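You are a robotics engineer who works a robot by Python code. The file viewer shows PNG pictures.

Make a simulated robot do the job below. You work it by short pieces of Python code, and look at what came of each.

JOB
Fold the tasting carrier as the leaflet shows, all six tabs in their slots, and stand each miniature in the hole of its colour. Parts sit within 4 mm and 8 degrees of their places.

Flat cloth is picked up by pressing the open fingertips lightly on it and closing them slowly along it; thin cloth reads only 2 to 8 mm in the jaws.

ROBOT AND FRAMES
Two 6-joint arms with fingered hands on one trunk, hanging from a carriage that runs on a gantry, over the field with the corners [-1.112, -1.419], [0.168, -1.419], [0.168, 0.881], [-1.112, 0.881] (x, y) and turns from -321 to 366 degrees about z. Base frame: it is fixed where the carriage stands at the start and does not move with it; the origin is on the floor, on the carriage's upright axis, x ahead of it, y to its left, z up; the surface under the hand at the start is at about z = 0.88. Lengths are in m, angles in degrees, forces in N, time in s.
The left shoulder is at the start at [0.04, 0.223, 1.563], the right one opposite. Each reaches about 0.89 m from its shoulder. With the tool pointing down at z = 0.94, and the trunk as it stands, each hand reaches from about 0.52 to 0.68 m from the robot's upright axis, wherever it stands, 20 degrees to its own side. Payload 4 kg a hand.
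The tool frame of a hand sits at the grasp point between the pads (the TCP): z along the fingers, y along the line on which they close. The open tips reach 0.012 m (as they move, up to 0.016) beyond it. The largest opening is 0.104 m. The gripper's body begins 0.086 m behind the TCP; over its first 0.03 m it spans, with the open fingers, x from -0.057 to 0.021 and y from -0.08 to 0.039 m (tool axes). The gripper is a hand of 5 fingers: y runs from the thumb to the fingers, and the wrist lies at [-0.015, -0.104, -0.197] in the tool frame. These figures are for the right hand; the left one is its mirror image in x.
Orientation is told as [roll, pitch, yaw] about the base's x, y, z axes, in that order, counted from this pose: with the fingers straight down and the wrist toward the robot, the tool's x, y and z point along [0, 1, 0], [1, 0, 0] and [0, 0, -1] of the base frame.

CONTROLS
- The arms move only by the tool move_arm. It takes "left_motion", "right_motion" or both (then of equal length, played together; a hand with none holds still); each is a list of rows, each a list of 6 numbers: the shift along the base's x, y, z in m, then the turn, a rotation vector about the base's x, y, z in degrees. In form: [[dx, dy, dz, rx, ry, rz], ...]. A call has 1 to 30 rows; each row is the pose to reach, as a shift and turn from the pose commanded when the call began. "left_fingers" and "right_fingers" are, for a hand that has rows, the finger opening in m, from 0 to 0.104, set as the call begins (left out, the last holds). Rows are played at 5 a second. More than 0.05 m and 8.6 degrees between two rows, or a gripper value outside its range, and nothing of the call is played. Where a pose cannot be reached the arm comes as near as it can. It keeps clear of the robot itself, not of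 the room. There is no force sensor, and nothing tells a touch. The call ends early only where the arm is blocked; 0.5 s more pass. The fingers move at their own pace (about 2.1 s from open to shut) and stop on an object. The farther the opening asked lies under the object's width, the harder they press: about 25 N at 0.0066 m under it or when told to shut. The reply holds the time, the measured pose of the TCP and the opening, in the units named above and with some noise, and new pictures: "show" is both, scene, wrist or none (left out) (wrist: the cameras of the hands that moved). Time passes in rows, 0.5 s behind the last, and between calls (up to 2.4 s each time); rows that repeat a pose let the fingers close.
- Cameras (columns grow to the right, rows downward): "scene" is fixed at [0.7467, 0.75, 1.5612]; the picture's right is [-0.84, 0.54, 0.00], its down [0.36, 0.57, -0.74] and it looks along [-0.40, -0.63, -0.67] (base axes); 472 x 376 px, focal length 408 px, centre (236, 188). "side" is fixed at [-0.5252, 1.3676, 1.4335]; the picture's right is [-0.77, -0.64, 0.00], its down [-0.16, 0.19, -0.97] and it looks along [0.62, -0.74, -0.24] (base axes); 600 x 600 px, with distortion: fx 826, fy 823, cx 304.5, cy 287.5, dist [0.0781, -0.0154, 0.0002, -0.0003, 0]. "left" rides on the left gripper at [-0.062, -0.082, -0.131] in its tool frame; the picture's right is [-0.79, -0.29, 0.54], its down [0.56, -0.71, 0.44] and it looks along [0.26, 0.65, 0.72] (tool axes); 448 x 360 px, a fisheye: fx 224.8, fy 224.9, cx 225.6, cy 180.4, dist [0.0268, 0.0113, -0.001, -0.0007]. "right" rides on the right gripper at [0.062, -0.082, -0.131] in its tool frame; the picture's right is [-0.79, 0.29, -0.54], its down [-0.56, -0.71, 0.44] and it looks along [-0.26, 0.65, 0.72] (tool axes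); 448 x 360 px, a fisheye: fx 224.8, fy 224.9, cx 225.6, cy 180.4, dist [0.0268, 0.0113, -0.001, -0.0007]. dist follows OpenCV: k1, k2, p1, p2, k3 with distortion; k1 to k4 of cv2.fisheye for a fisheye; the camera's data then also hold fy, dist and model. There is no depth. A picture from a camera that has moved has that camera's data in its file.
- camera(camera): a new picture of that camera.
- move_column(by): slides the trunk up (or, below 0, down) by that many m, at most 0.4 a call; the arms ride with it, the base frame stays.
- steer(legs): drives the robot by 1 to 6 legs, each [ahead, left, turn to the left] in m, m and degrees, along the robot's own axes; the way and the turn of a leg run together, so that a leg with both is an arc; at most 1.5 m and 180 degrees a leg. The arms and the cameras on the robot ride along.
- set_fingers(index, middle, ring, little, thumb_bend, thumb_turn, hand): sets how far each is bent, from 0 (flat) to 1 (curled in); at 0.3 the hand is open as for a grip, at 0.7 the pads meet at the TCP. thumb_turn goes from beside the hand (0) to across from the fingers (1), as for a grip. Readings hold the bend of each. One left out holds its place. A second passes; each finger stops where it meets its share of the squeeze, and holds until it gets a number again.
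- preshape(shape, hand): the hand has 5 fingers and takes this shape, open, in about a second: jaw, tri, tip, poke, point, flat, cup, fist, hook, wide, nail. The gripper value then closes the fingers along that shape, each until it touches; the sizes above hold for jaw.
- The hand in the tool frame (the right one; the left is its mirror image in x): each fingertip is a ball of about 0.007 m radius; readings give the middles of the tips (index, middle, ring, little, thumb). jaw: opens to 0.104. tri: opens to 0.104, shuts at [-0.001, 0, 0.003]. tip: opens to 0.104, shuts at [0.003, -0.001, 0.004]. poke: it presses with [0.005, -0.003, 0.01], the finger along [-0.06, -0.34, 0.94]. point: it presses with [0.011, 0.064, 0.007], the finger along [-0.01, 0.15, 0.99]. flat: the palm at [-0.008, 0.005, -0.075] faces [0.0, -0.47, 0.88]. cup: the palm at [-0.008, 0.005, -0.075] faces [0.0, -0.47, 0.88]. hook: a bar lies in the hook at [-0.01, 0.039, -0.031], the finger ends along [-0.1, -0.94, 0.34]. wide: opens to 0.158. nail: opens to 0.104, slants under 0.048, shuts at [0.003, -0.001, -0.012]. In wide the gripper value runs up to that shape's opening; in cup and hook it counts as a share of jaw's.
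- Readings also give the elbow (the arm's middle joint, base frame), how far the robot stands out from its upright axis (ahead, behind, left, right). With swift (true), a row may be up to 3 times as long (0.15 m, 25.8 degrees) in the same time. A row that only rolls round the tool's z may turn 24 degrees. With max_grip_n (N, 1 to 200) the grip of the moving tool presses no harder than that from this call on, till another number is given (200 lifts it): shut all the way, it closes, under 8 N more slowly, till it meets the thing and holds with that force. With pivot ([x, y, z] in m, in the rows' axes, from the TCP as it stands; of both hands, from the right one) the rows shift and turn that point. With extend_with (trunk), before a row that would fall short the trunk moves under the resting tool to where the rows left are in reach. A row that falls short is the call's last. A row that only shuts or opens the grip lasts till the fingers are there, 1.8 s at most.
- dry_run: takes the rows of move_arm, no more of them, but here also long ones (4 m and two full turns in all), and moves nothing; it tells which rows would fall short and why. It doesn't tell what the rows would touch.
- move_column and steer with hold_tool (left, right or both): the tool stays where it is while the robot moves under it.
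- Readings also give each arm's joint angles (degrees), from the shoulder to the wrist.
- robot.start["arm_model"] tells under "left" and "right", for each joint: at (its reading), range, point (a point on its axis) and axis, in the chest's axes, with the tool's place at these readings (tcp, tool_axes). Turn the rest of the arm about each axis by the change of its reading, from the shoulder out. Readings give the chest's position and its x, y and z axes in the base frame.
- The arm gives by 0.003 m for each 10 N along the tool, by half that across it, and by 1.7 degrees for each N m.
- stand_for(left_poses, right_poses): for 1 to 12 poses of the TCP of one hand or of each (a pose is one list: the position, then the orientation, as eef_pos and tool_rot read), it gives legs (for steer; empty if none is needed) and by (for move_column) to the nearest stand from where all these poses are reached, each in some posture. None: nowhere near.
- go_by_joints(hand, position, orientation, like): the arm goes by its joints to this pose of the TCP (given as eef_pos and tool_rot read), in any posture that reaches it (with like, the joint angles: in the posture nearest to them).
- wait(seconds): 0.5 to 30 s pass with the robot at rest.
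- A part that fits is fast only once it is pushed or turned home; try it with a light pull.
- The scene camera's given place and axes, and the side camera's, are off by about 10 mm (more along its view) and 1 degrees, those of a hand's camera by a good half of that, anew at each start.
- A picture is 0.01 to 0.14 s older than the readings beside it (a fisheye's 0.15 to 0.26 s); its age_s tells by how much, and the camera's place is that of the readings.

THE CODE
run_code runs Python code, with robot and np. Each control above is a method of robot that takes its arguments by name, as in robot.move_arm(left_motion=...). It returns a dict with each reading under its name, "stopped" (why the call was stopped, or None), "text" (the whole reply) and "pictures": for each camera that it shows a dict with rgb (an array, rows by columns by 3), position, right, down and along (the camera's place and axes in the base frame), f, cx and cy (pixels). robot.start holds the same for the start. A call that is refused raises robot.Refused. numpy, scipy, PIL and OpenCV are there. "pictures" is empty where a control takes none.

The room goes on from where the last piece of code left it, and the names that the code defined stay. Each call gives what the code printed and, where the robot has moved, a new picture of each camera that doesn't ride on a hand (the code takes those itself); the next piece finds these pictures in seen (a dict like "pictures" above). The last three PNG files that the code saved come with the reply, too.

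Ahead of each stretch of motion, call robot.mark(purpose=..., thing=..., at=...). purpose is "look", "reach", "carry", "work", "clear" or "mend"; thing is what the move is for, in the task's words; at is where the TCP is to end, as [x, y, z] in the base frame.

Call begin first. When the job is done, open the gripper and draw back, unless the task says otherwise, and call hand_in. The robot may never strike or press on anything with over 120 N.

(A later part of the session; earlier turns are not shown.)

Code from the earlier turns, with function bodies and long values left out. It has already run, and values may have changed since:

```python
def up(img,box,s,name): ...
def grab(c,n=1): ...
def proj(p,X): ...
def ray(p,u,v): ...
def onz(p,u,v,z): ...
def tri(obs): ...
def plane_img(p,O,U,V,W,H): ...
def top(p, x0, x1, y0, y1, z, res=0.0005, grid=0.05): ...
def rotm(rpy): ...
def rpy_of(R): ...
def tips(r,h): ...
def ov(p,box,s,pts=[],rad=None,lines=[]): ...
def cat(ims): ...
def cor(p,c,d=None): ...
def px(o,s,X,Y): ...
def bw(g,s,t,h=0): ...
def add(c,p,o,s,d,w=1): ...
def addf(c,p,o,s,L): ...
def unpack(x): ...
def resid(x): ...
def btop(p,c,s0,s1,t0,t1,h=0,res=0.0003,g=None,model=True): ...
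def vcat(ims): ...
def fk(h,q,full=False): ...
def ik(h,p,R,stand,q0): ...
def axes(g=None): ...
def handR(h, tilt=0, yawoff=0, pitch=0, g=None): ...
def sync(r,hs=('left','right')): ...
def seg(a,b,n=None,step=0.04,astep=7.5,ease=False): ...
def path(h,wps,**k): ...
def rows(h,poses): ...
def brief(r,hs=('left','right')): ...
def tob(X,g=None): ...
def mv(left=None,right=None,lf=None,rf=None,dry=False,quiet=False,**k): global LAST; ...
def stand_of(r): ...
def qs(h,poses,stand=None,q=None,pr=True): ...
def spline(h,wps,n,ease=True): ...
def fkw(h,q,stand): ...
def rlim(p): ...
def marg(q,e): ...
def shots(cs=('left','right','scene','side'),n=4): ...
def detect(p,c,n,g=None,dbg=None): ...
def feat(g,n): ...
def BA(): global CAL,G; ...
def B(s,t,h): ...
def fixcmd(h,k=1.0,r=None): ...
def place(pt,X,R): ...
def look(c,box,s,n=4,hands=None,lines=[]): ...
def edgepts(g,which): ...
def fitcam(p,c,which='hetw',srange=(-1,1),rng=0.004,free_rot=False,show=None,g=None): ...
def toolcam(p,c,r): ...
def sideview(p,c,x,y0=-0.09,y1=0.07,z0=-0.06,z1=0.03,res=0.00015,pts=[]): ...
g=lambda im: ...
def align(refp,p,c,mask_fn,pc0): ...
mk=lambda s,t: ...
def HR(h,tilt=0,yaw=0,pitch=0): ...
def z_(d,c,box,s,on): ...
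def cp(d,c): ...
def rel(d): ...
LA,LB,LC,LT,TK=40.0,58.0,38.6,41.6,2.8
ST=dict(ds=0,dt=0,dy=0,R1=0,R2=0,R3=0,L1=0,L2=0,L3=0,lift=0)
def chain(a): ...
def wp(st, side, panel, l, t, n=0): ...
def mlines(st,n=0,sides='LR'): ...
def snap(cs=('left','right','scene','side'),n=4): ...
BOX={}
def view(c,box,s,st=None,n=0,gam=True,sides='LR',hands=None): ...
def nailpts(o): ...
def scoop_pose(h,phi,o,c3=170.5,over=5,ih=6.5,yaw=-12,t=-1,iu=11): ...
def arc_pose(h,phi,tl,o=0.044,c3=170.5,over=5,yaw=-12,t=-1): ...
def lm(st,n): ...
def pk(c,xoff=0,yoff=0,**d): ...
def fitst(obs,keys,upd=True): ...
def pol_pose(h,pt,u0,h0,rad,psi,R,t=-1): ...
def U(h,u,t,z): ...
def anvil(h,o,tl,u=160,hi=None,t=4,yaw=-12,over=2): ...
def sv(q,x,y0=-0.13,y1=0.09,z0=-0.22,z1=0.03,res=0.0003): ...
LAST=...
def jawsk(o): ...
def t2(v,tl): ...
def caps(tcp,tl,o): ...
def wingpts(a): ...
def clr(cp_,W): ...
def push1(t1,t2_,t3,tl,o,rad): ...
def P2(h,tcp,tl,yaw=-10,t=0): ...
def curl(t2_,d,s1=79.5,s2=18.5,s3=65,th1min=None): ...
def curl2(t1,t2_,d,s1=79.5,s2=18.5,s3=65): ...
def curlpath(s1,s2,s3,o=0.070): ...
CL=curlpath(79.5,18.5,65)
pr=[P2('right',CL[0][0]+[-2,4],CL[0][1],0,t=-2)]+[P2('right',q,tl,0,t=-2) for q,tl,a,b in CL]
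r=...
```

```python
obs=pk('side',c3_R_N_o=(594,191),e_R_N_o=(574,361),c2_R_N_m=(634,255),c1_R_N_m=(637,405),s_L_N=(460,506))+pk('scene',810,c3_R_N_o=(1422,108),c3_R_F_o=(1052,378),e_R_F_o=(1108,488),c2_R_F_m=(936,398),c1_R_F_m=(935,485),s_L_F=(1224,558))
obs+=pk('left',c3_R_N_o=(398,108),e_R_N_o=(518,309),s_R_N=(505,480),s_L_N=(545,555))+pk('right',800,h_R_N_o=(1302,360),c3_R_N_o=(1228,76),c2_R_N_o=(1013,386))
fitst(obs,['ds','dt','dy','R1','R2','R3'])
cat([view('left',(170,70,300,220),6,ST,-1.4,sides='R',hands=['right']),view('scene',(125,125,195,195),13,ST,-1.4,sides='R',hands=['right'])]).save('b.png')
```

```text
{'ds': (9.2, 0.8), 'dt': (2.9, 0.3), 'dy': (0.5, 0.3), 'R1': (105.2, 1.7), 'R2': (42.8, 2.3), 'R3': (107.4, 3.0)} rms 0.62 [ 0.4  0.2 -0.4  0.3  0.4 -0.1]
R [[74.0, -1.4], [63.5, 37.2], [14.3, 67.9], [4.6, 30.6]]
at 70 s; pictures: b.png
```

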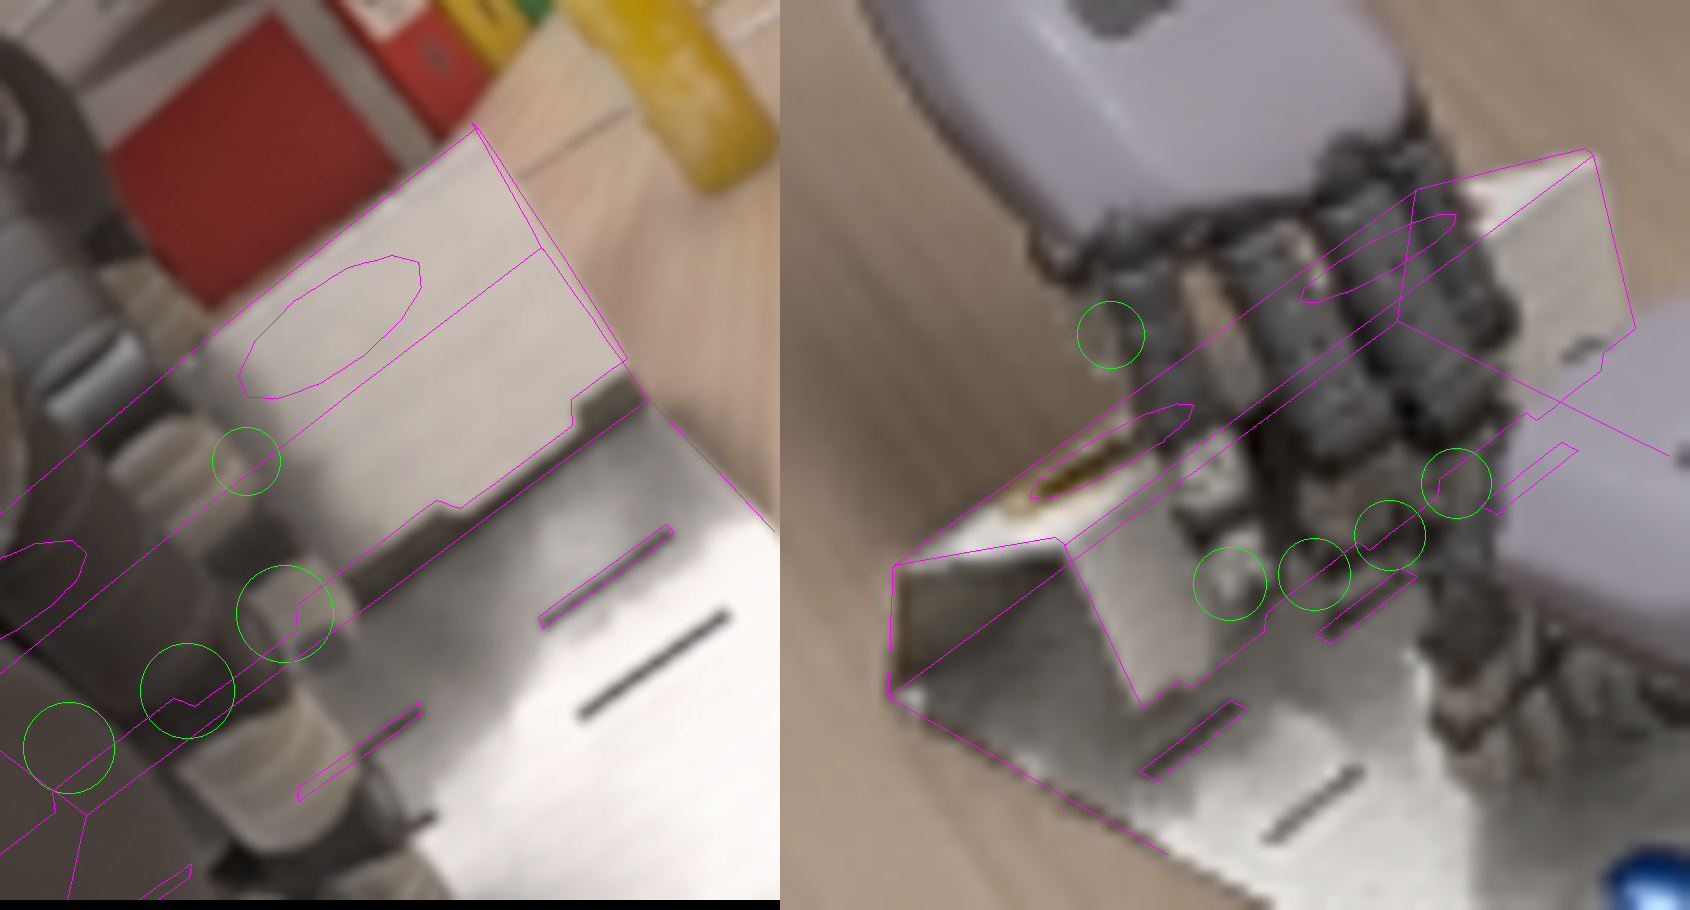

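```python
robot.mark(purpose='mend',thing='tasting carrier: right wing, end panel near its crease',at=U('right',88,1,116).tolist())
def FB(h,ball,tl,o=0.070,t=-2,yaw=0): return P2(h,np.array(ball,float)-t2(jawsk(o)[2][0],tl),tl,yaw,t)
pr=spline('right',[FB('right',(0,55),-1),FB('right',(12,88),-5),FB('right',(45,109),-8)],7)
r=mv(None,pr,dry=True)
if 'every row' in r['text']:
    r=mv(None,pr)
    snap(); ST.update(R1=82,R2=19,R3=80)
    cat([view('left',(130,30,350,250),4,ST,0,sides='R'),view('right',(60,80,300,310),4,ST,-1.4,sides='R')]).save('b.png')
    cat([view('side',(330,270,440,380),7,ST,0,sides='R'),view('scene',(105,100,215,210),7,ST,0,sides='R')]).save('a.png')
```

```text
every row is in reach
right fingertips at the last pose, as now bent (base frame): [[0.454, -0.049, 0.991], [0.471, -0.042, 0.991], [0.49, -0.035, 0.995], [0.511, -0.028, 1.008], [0.494, -0.124, 0.98]]
t 71.7 stopped None chest [-0.0451, -0.214, 1.4525]
  ! right joints allow a turn about the tool's z of: [30.0, -70.0]
right stz [-78.3   0.  108. ] err [-0.5 -0.9 -0.4] [0.1 0.  0. ] open 0.0716 jaw [0.43, 0.43, 0.43, 0.43, 0.43, 0.99] q [28.6, -7.5, 0.0, 75.4, 38.9, -98.7, -78.7]
   tips [[-36.1, -9.3, 110.5], [-36.2, 9.8, 110.0], [-37.3, 30.5, 113.9], [-38.9, 52.4, 126.9], [-120.1, -0.7, 98.1]]
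at 72 s; pictures: scene, side, b.png, a.png
```

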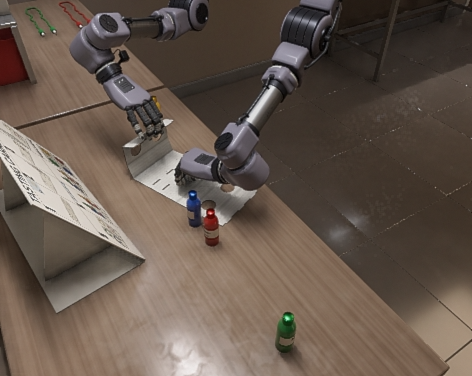

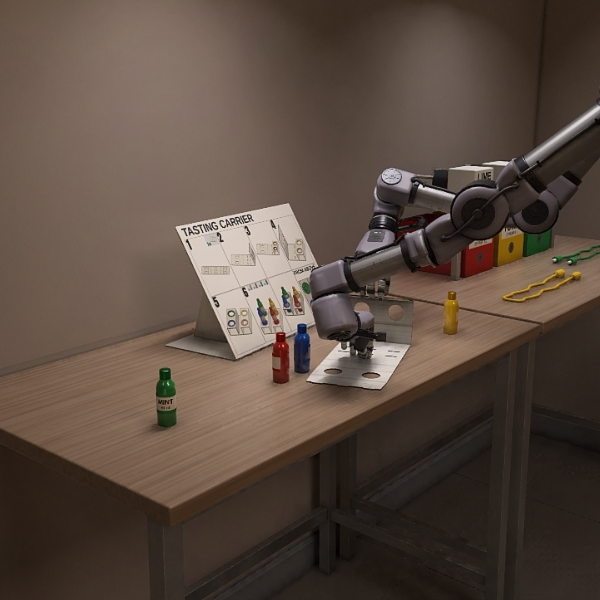

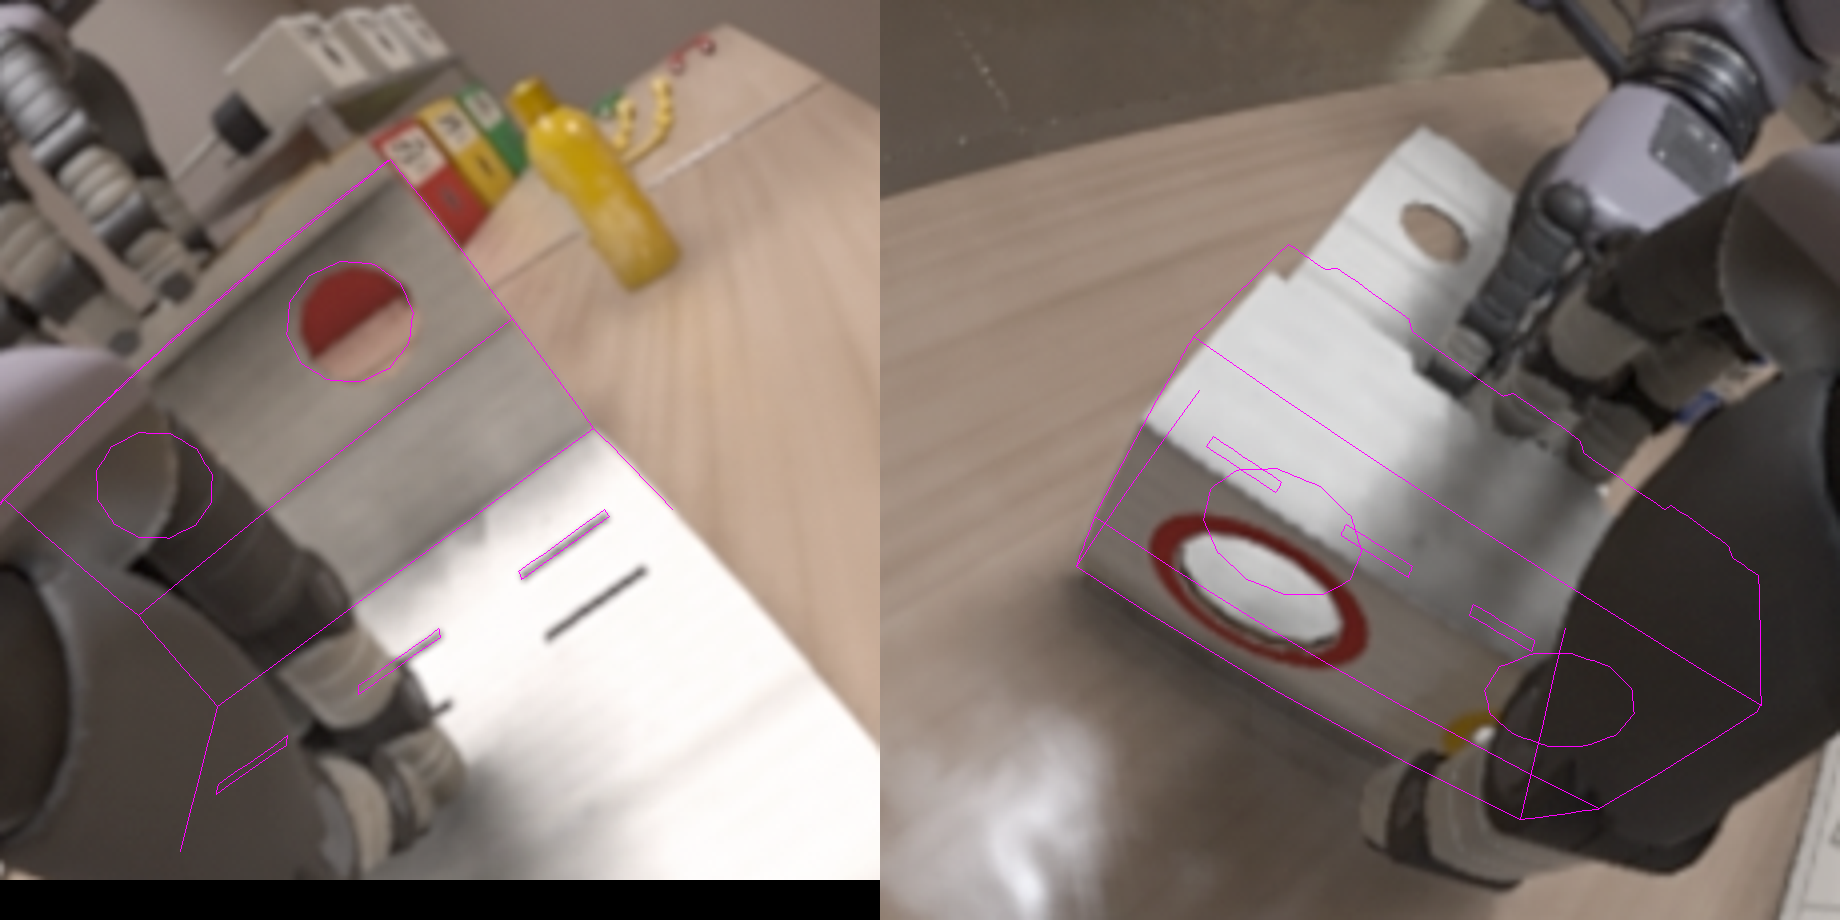

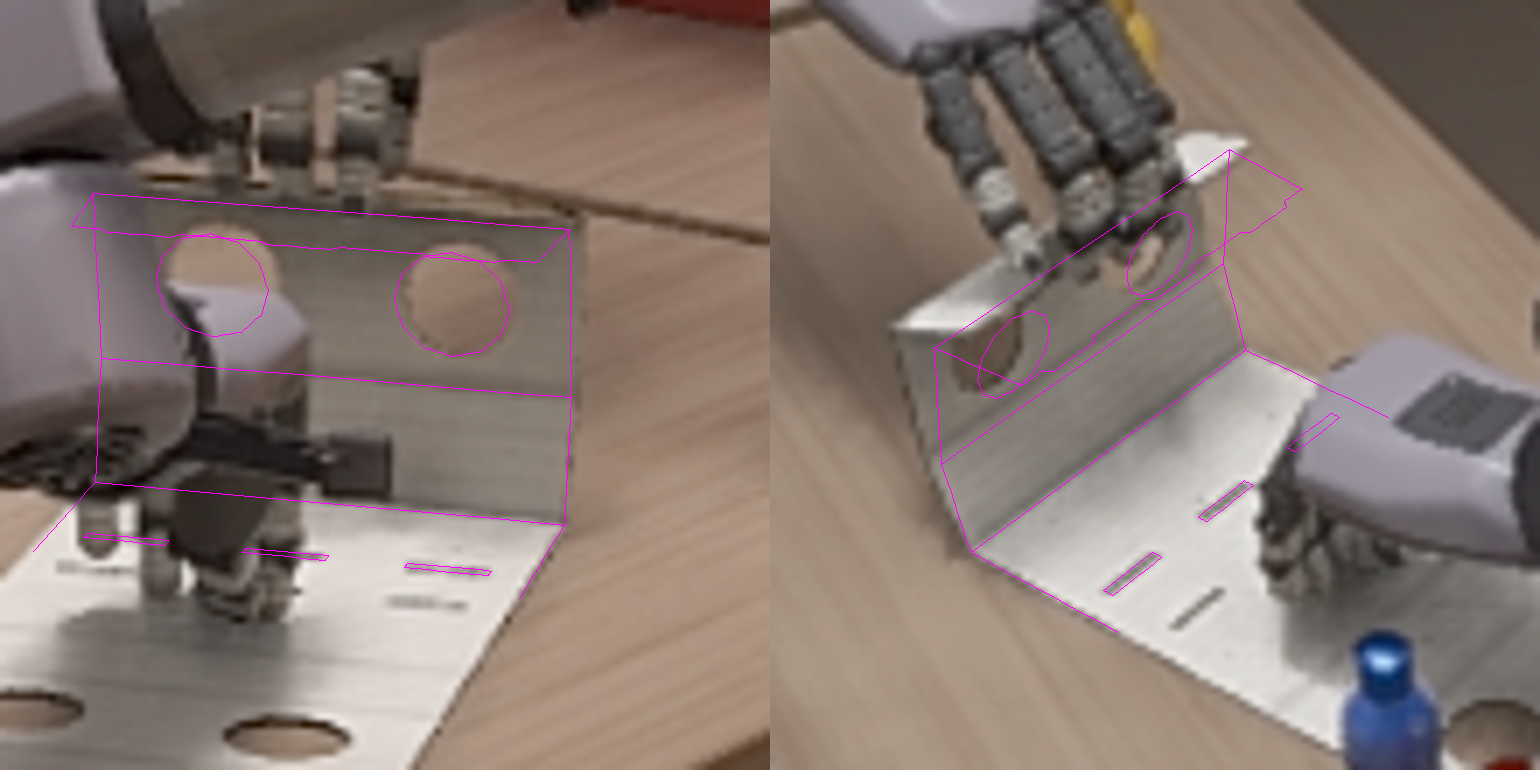

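```python
obs=pk('side',c3_R_N_m=(585,216),c2_R_N_m=(578,393),h_R_N_m=(462,297),c1_R_N_m=(566,527),s_R_N=(448,570),s_L_N=(426,602))+pk('scene',770,c3_R_F_m=(893,328),e_R_N_o=(1250,144),c1_R_F_m=(973,551),s_L_F=(1197,609),s_R_F=(1133,574))
obs+=pk('left',c3_R_N_m=(397,165),e_R_N_m=(367,128),h_R_N_m=(356,322),s_R_N=(565,545),s_L_N=(595,605))+pk('right',880,h_R_N_o=(1259,591),c3_R_N_o=(1139,425),e_R_N_o=(1270,269))
fitst(obs,['ds','dt','dy','R1','R2','R3'])
cat([view('left',(170,40,300,180),6,ST,0,sides='R'),view('scene',(115,110,195,190),11,ST,0,sides='R')]).save('b.png')
```

```text
{'ds': (9.4, 0.7), 'dt': (3.0, 0.4), 'dy': (0.1, 0.3), 'R1': (70.8, 2.1), 'R2': (16.0, 3.3), 'R3': (76.2, 2.2)} rms 0.76 [-0.4 -0.1 -0.4  1.5  0.6  0.2]
R [[74.0, -1.4], [87.1, 36.4], [90.3, 94.3], [53.4, 105.6]]
at 72 s; pictures: b.png
```

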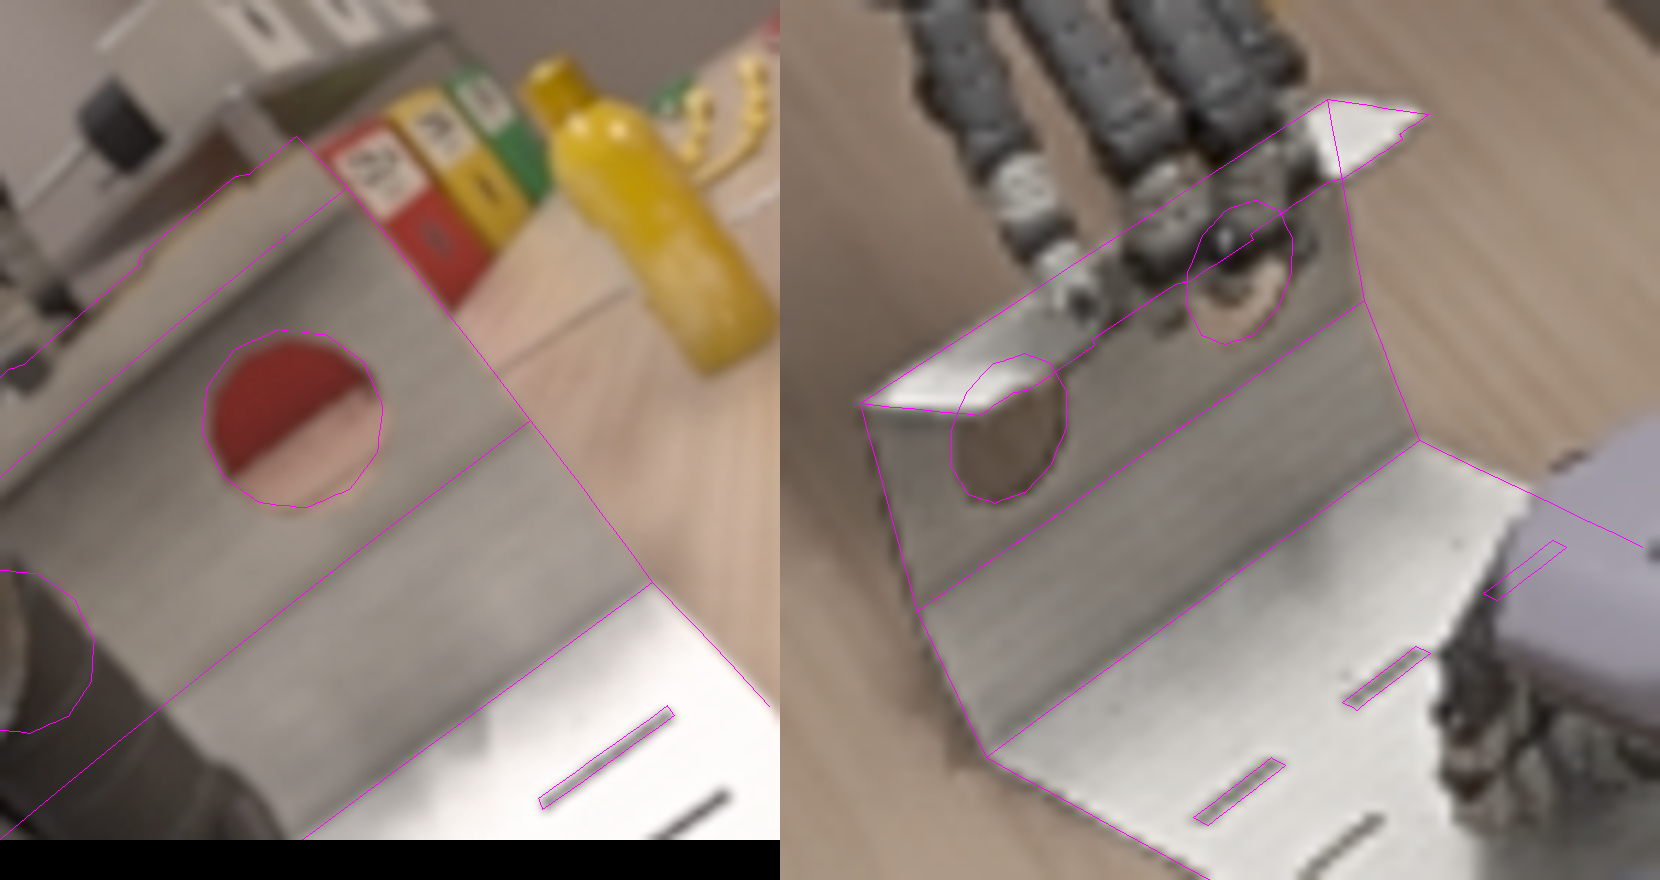

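```python
pr=path('right',[FB('right',(48,117),-8)],n=2)
r=mv(None,pr)
snap(); ST.update(R1=80,R2=19,R3=78)
cat([view('left',(130,30,350,250),4,ST,0,sides='R'),view('right',(60,80,300,310),4,ST,-1.4,sides='R')]).save('b.png')
cat([view('side',(330,270,440,380),7,ST,0,sides='R'),view('scene',(105,100,215,210),7,ST,0,sides='R')]).save('a.png')
```

```text
t 72.5 stopped None chest [-0.0451, -0.214, 1.4525]
  ! right joints allow a turn about the tool's z of: [30.0, -70.0]
right stz [-80.8   1.2 115.5] err [-0.2  0.1 -0.9] [ 0.  -0.1  0. ] open 0.0716 jaw [0.43, 0.43, 0.43, 0.43, 0.43, 0.99] q [28.7, -7.2, 0.0, 76.7, 39.3, -99.8, -77.9]
   tips [[-38.6, -8.2, 117.9], [-38.7, 10.9, 117.4], [-39.8, 31.6, 121.3], [-41.4, 53.5, 134.4], [-122.6, 0.4, 105.7]]
at 73 s; pictures: scene, side, b.png, a.png
```

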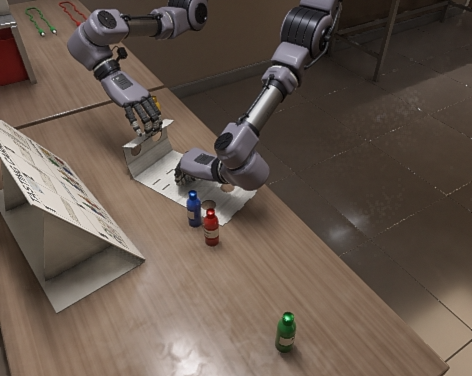

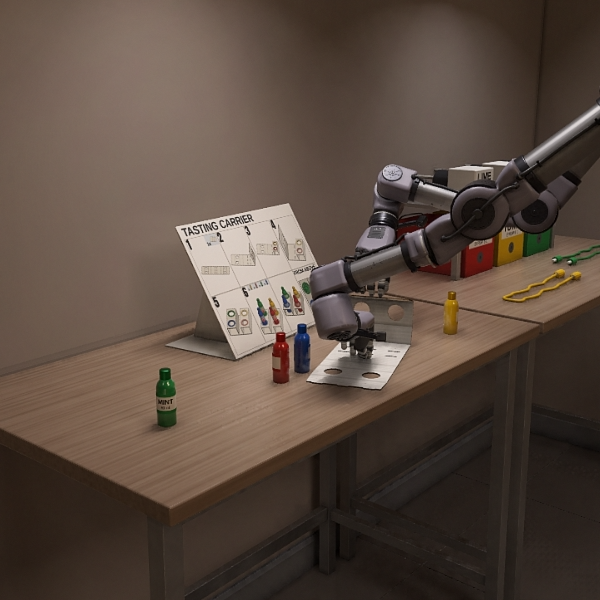

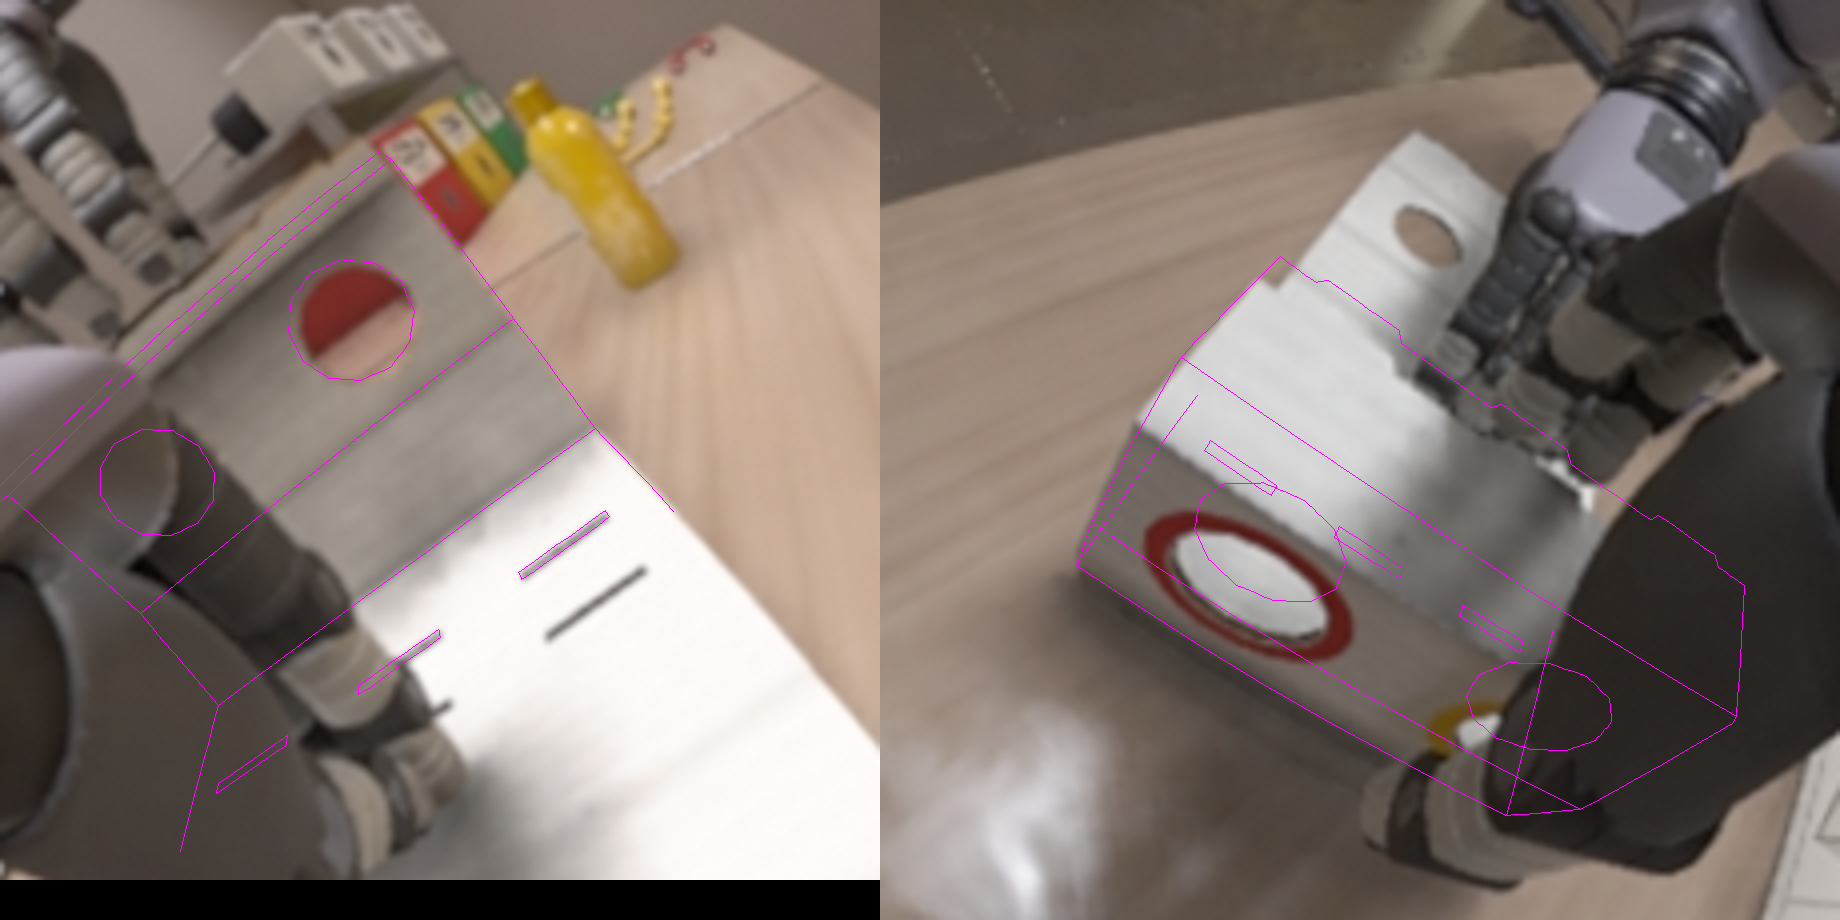

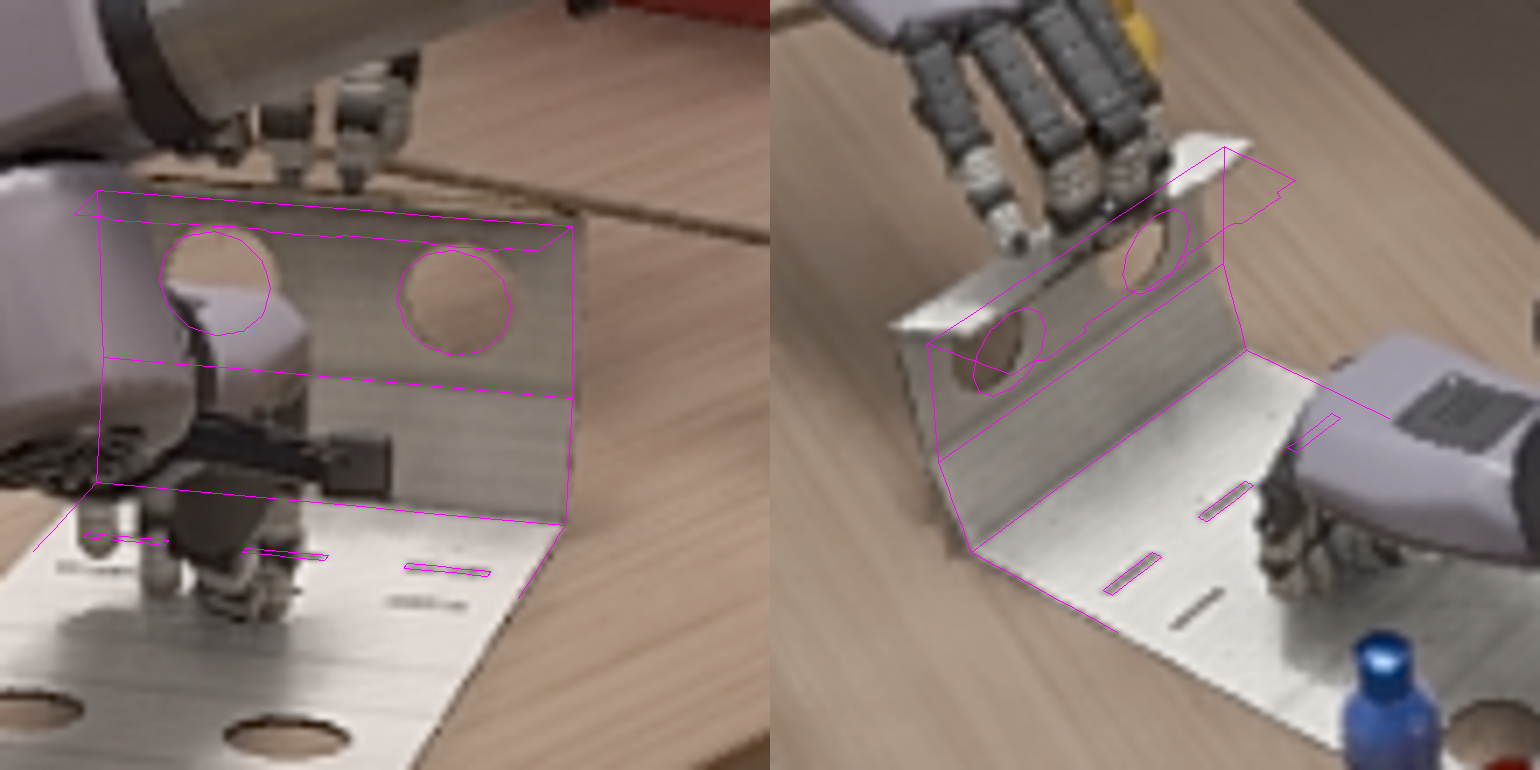

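```python
import time
ST.update(R1=71,R2=16,R3=76)
snap()
print(BOX)
a=view('left',(0,0,448,360),2,ST,hands=['left','right']); b=view('right',(0,0,448,360),2,ST,hands=['left','right'])
cat([a,b]).save('a.png')
a=view('scene',(130,100,400,330),3.3,ST); b=view('side',(150,200,480,480),2.7,ST)
cat([a,b]).save('b.png')
brief(LAST)
```

```text
{'side': ((330, 270, 440, 380), 7), 'scene': ((105, 100, 215, 210), 7), 'left': ((130, 30, 350, 250), 4), 'right': ((60, 80, 300, 310), 4)}
t 72.5 stopped None chest [-0.0451, -0.214, 1.4525]
  ! right joints allow a turn about the tool's z of: [30.0, -70.0]
left stz [60.1  0.4 11.3] err [1.2 4.4 6. ] [-0.  -0.5  0.1] open 0.0 jaw [0.7, 0.71, 0.71, 0.71, 0.75, 1.0] q [43.6, -0.2, 0.0, 22.4, 66.2, -79.4, -112.0]
   tips [[53.9, -5.9, 9.6], [55.8, 9.8, 10.8], [57.2, 26.0, 13.7], [60.8, 44.5, 24.6], [60.0, 2.3, 11.8]]
right stz [-80.8   1.2 115.5] err [-0.2  0.1 -0.9] [ 0.  -0.1  0. ] open 0.0716 jaw [0.43, 0.43, 0.43, 0.43, 0.43, 0.99] q [28.7, -7.2, 0.0, 76.7, 39.3, -99.8, -77.9]
   tips [[-38.6, -8.2, 117.9], [-38.7, 10.9, 117.4], [-39.8, 31.6, 121.3], [-41.4, 53.5, 134.4], [-122.6, 0.4, 105.7]]
at 73 s; pictures: a.png, b.png
```

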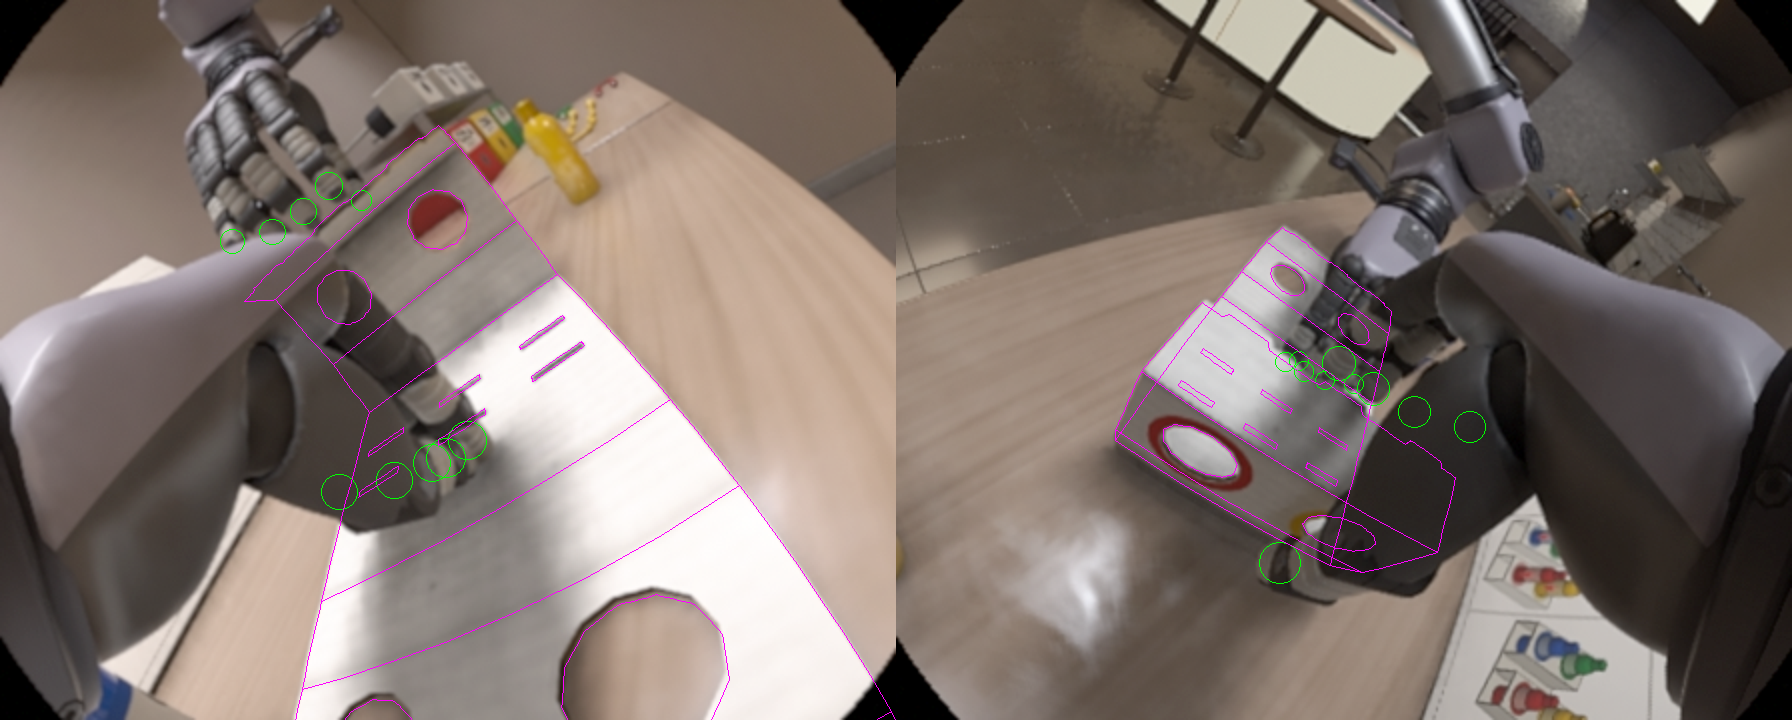

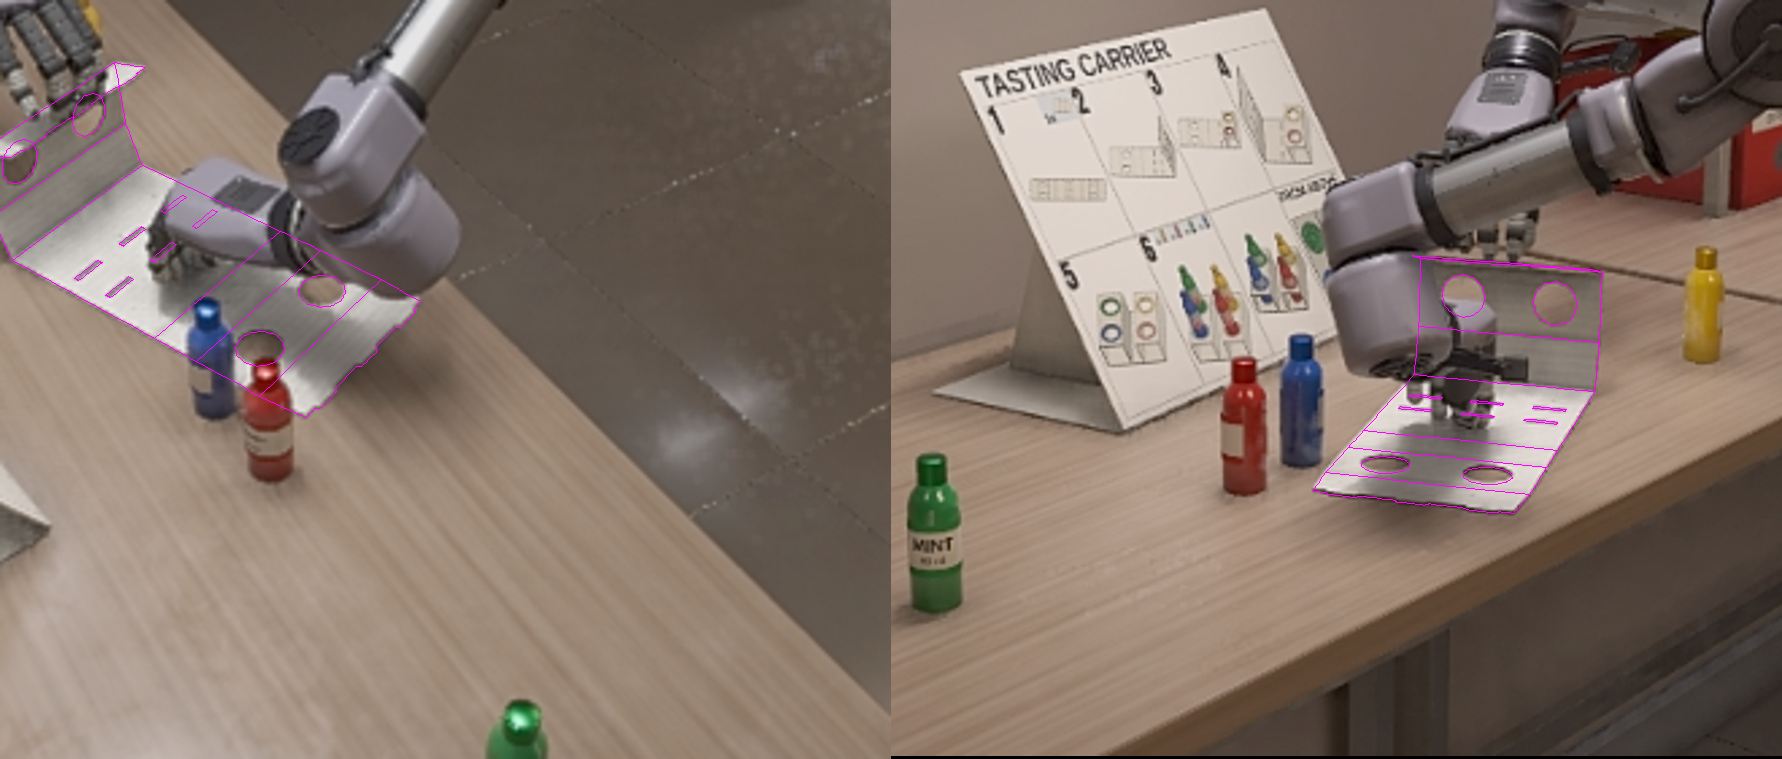

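```python
robot.mark(purpose='reach',thing='right wing of the carrier, upper corner',at=[float(v) for v in U('right',172,1,85)])
r=robot.set_fingers(index=0.06,middle=0.06,ring=0.06,little=0.06,thumb_bend=0.1,hand='right'); LAST=r
brief(r,['right']); print(r['right_fingertips'])
snap()
a=view('left',(0,0,448,360),2,ST,hands=['right']); b=view('right',(0,0,448,360),2,ST,hands=['right'])
cat([a,b]).save('a.png')
a=view('scene',(40,30,280,270),3.3,ST,hands=['right']); b=view('side',(280,180,480,400),3.6,ST,hands=['right'])
cat([a,b]).save('b.png')
```

```text
t 73.8 stopped None chest [-0.0451, -0.214, 1.4525]
right stz [-80.7   1.  115.2] err [-0.1 -0.1 -1.2] [0.1 0.  0. ] open 0.1467 fingers [0.1, 0.15, 0.13, 0.2, 0.0, 0.99] q [28.7, -7.2, 0.0, 76.6, 39.3, -99.8, -77.9]
   tips [[2.4, -13.2, 140.1], [2.6, 10.9, 132.6], [0.0, 35.1, 138.5], [-22.5, 56.9, 148.4], [-155.0, 4.3, 110.9]]
[[0.0141, 0.0858, -0.0129], [-0.01, 0.0849, -0.0055], [-0.0342, 0.0832, -0.0117], [-0.056, 0.0623, -0.0246], [-0.0033, -0.0741, -0.0062]]
at 74 s; pictures: scene, side, a.png, b.png
```

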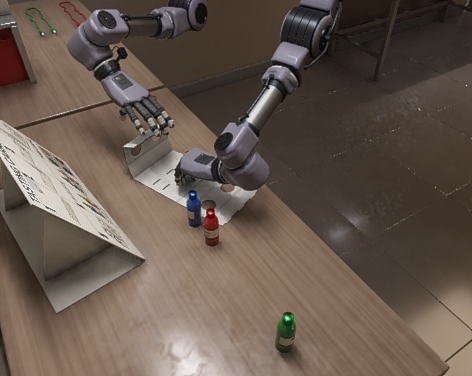

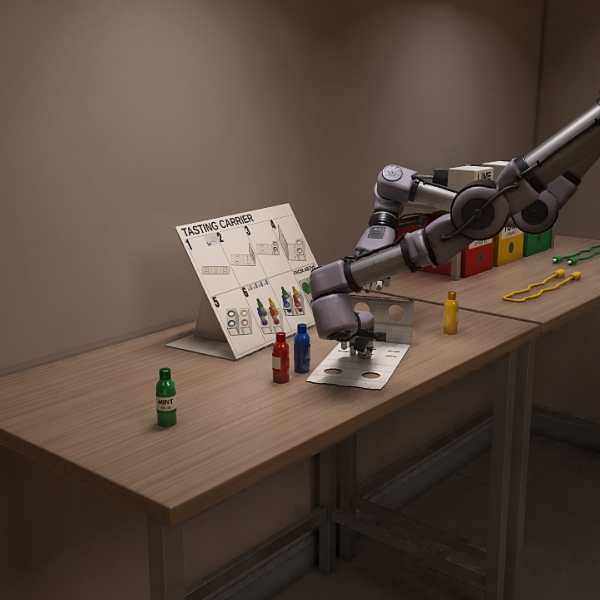

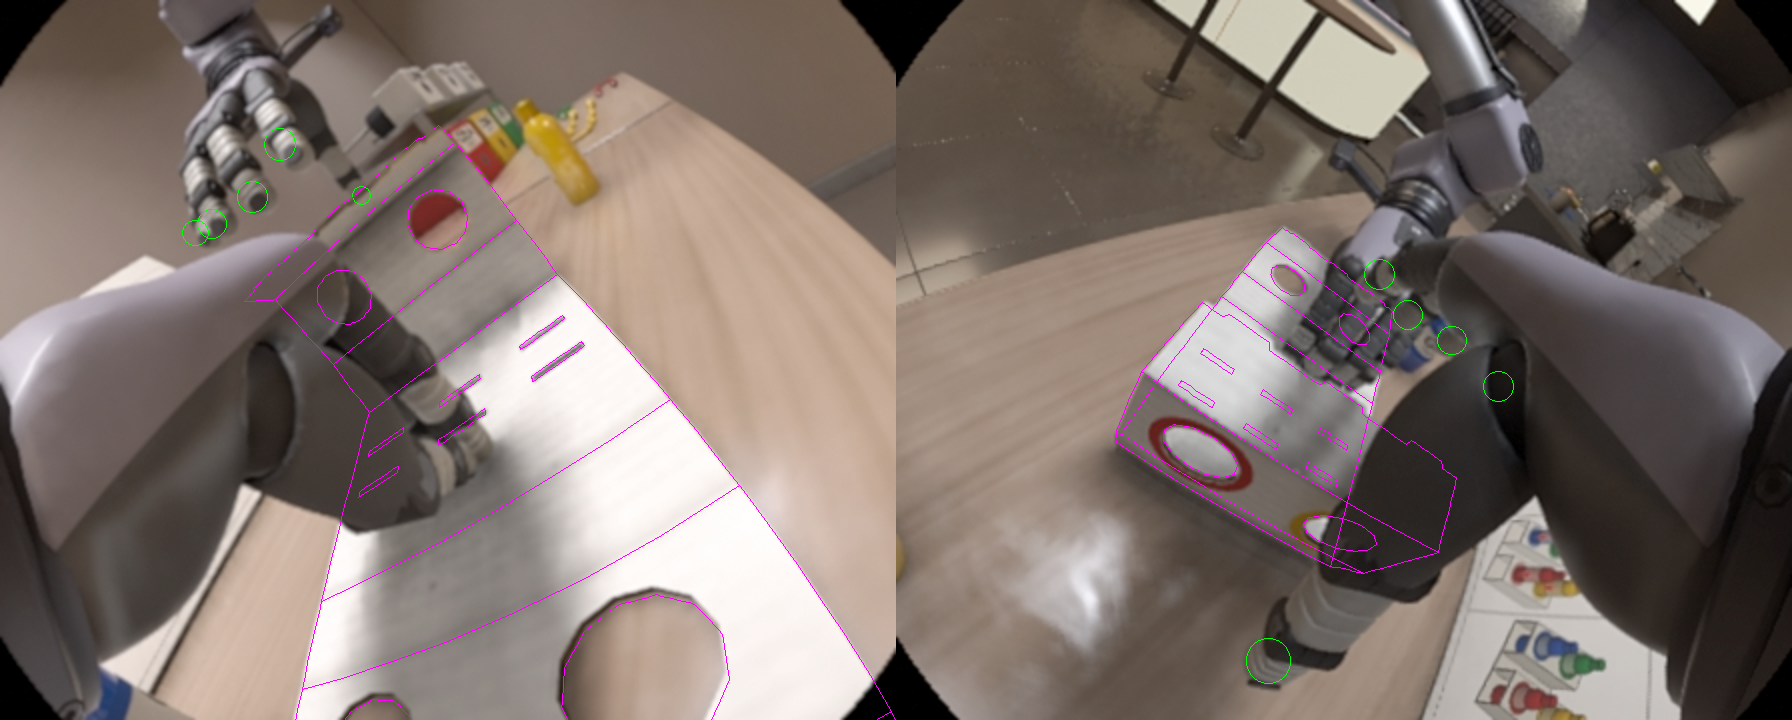

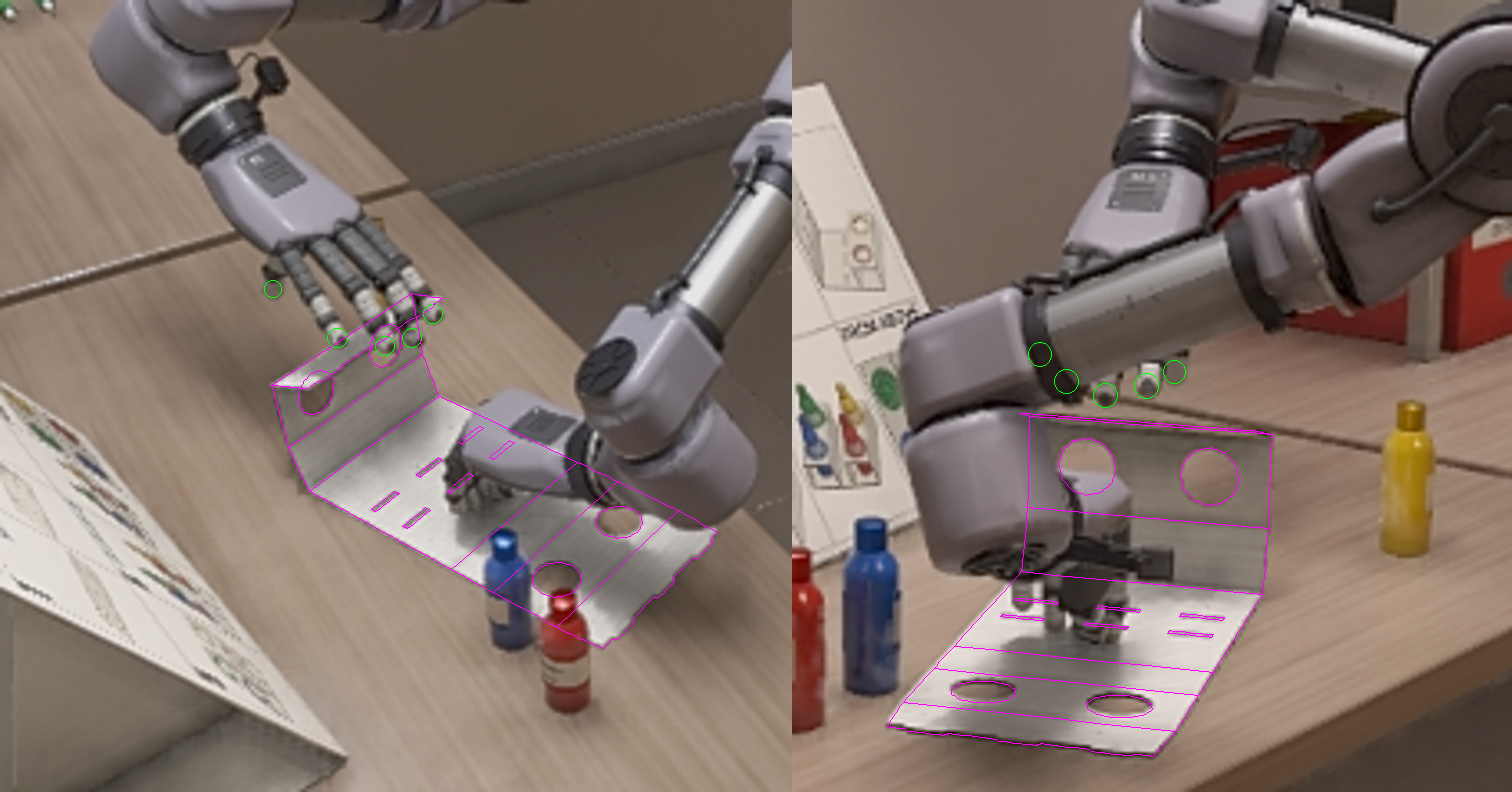

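```python
r=robot.camera(camera='left'); print(r.keys()); print(r['text'][:1500])
snap(('left','scene','side'),8)
a=view('left',(70,0,200,140),6,None,hands=None); b=view('scene',(90,80,190,170),9,None)
cat([a,b]).save('a.png')
```

```text
dict_keys(['stopped', 'text', 'taken', 'pictures'])
taken
at 74 s; pictures: a.png
```

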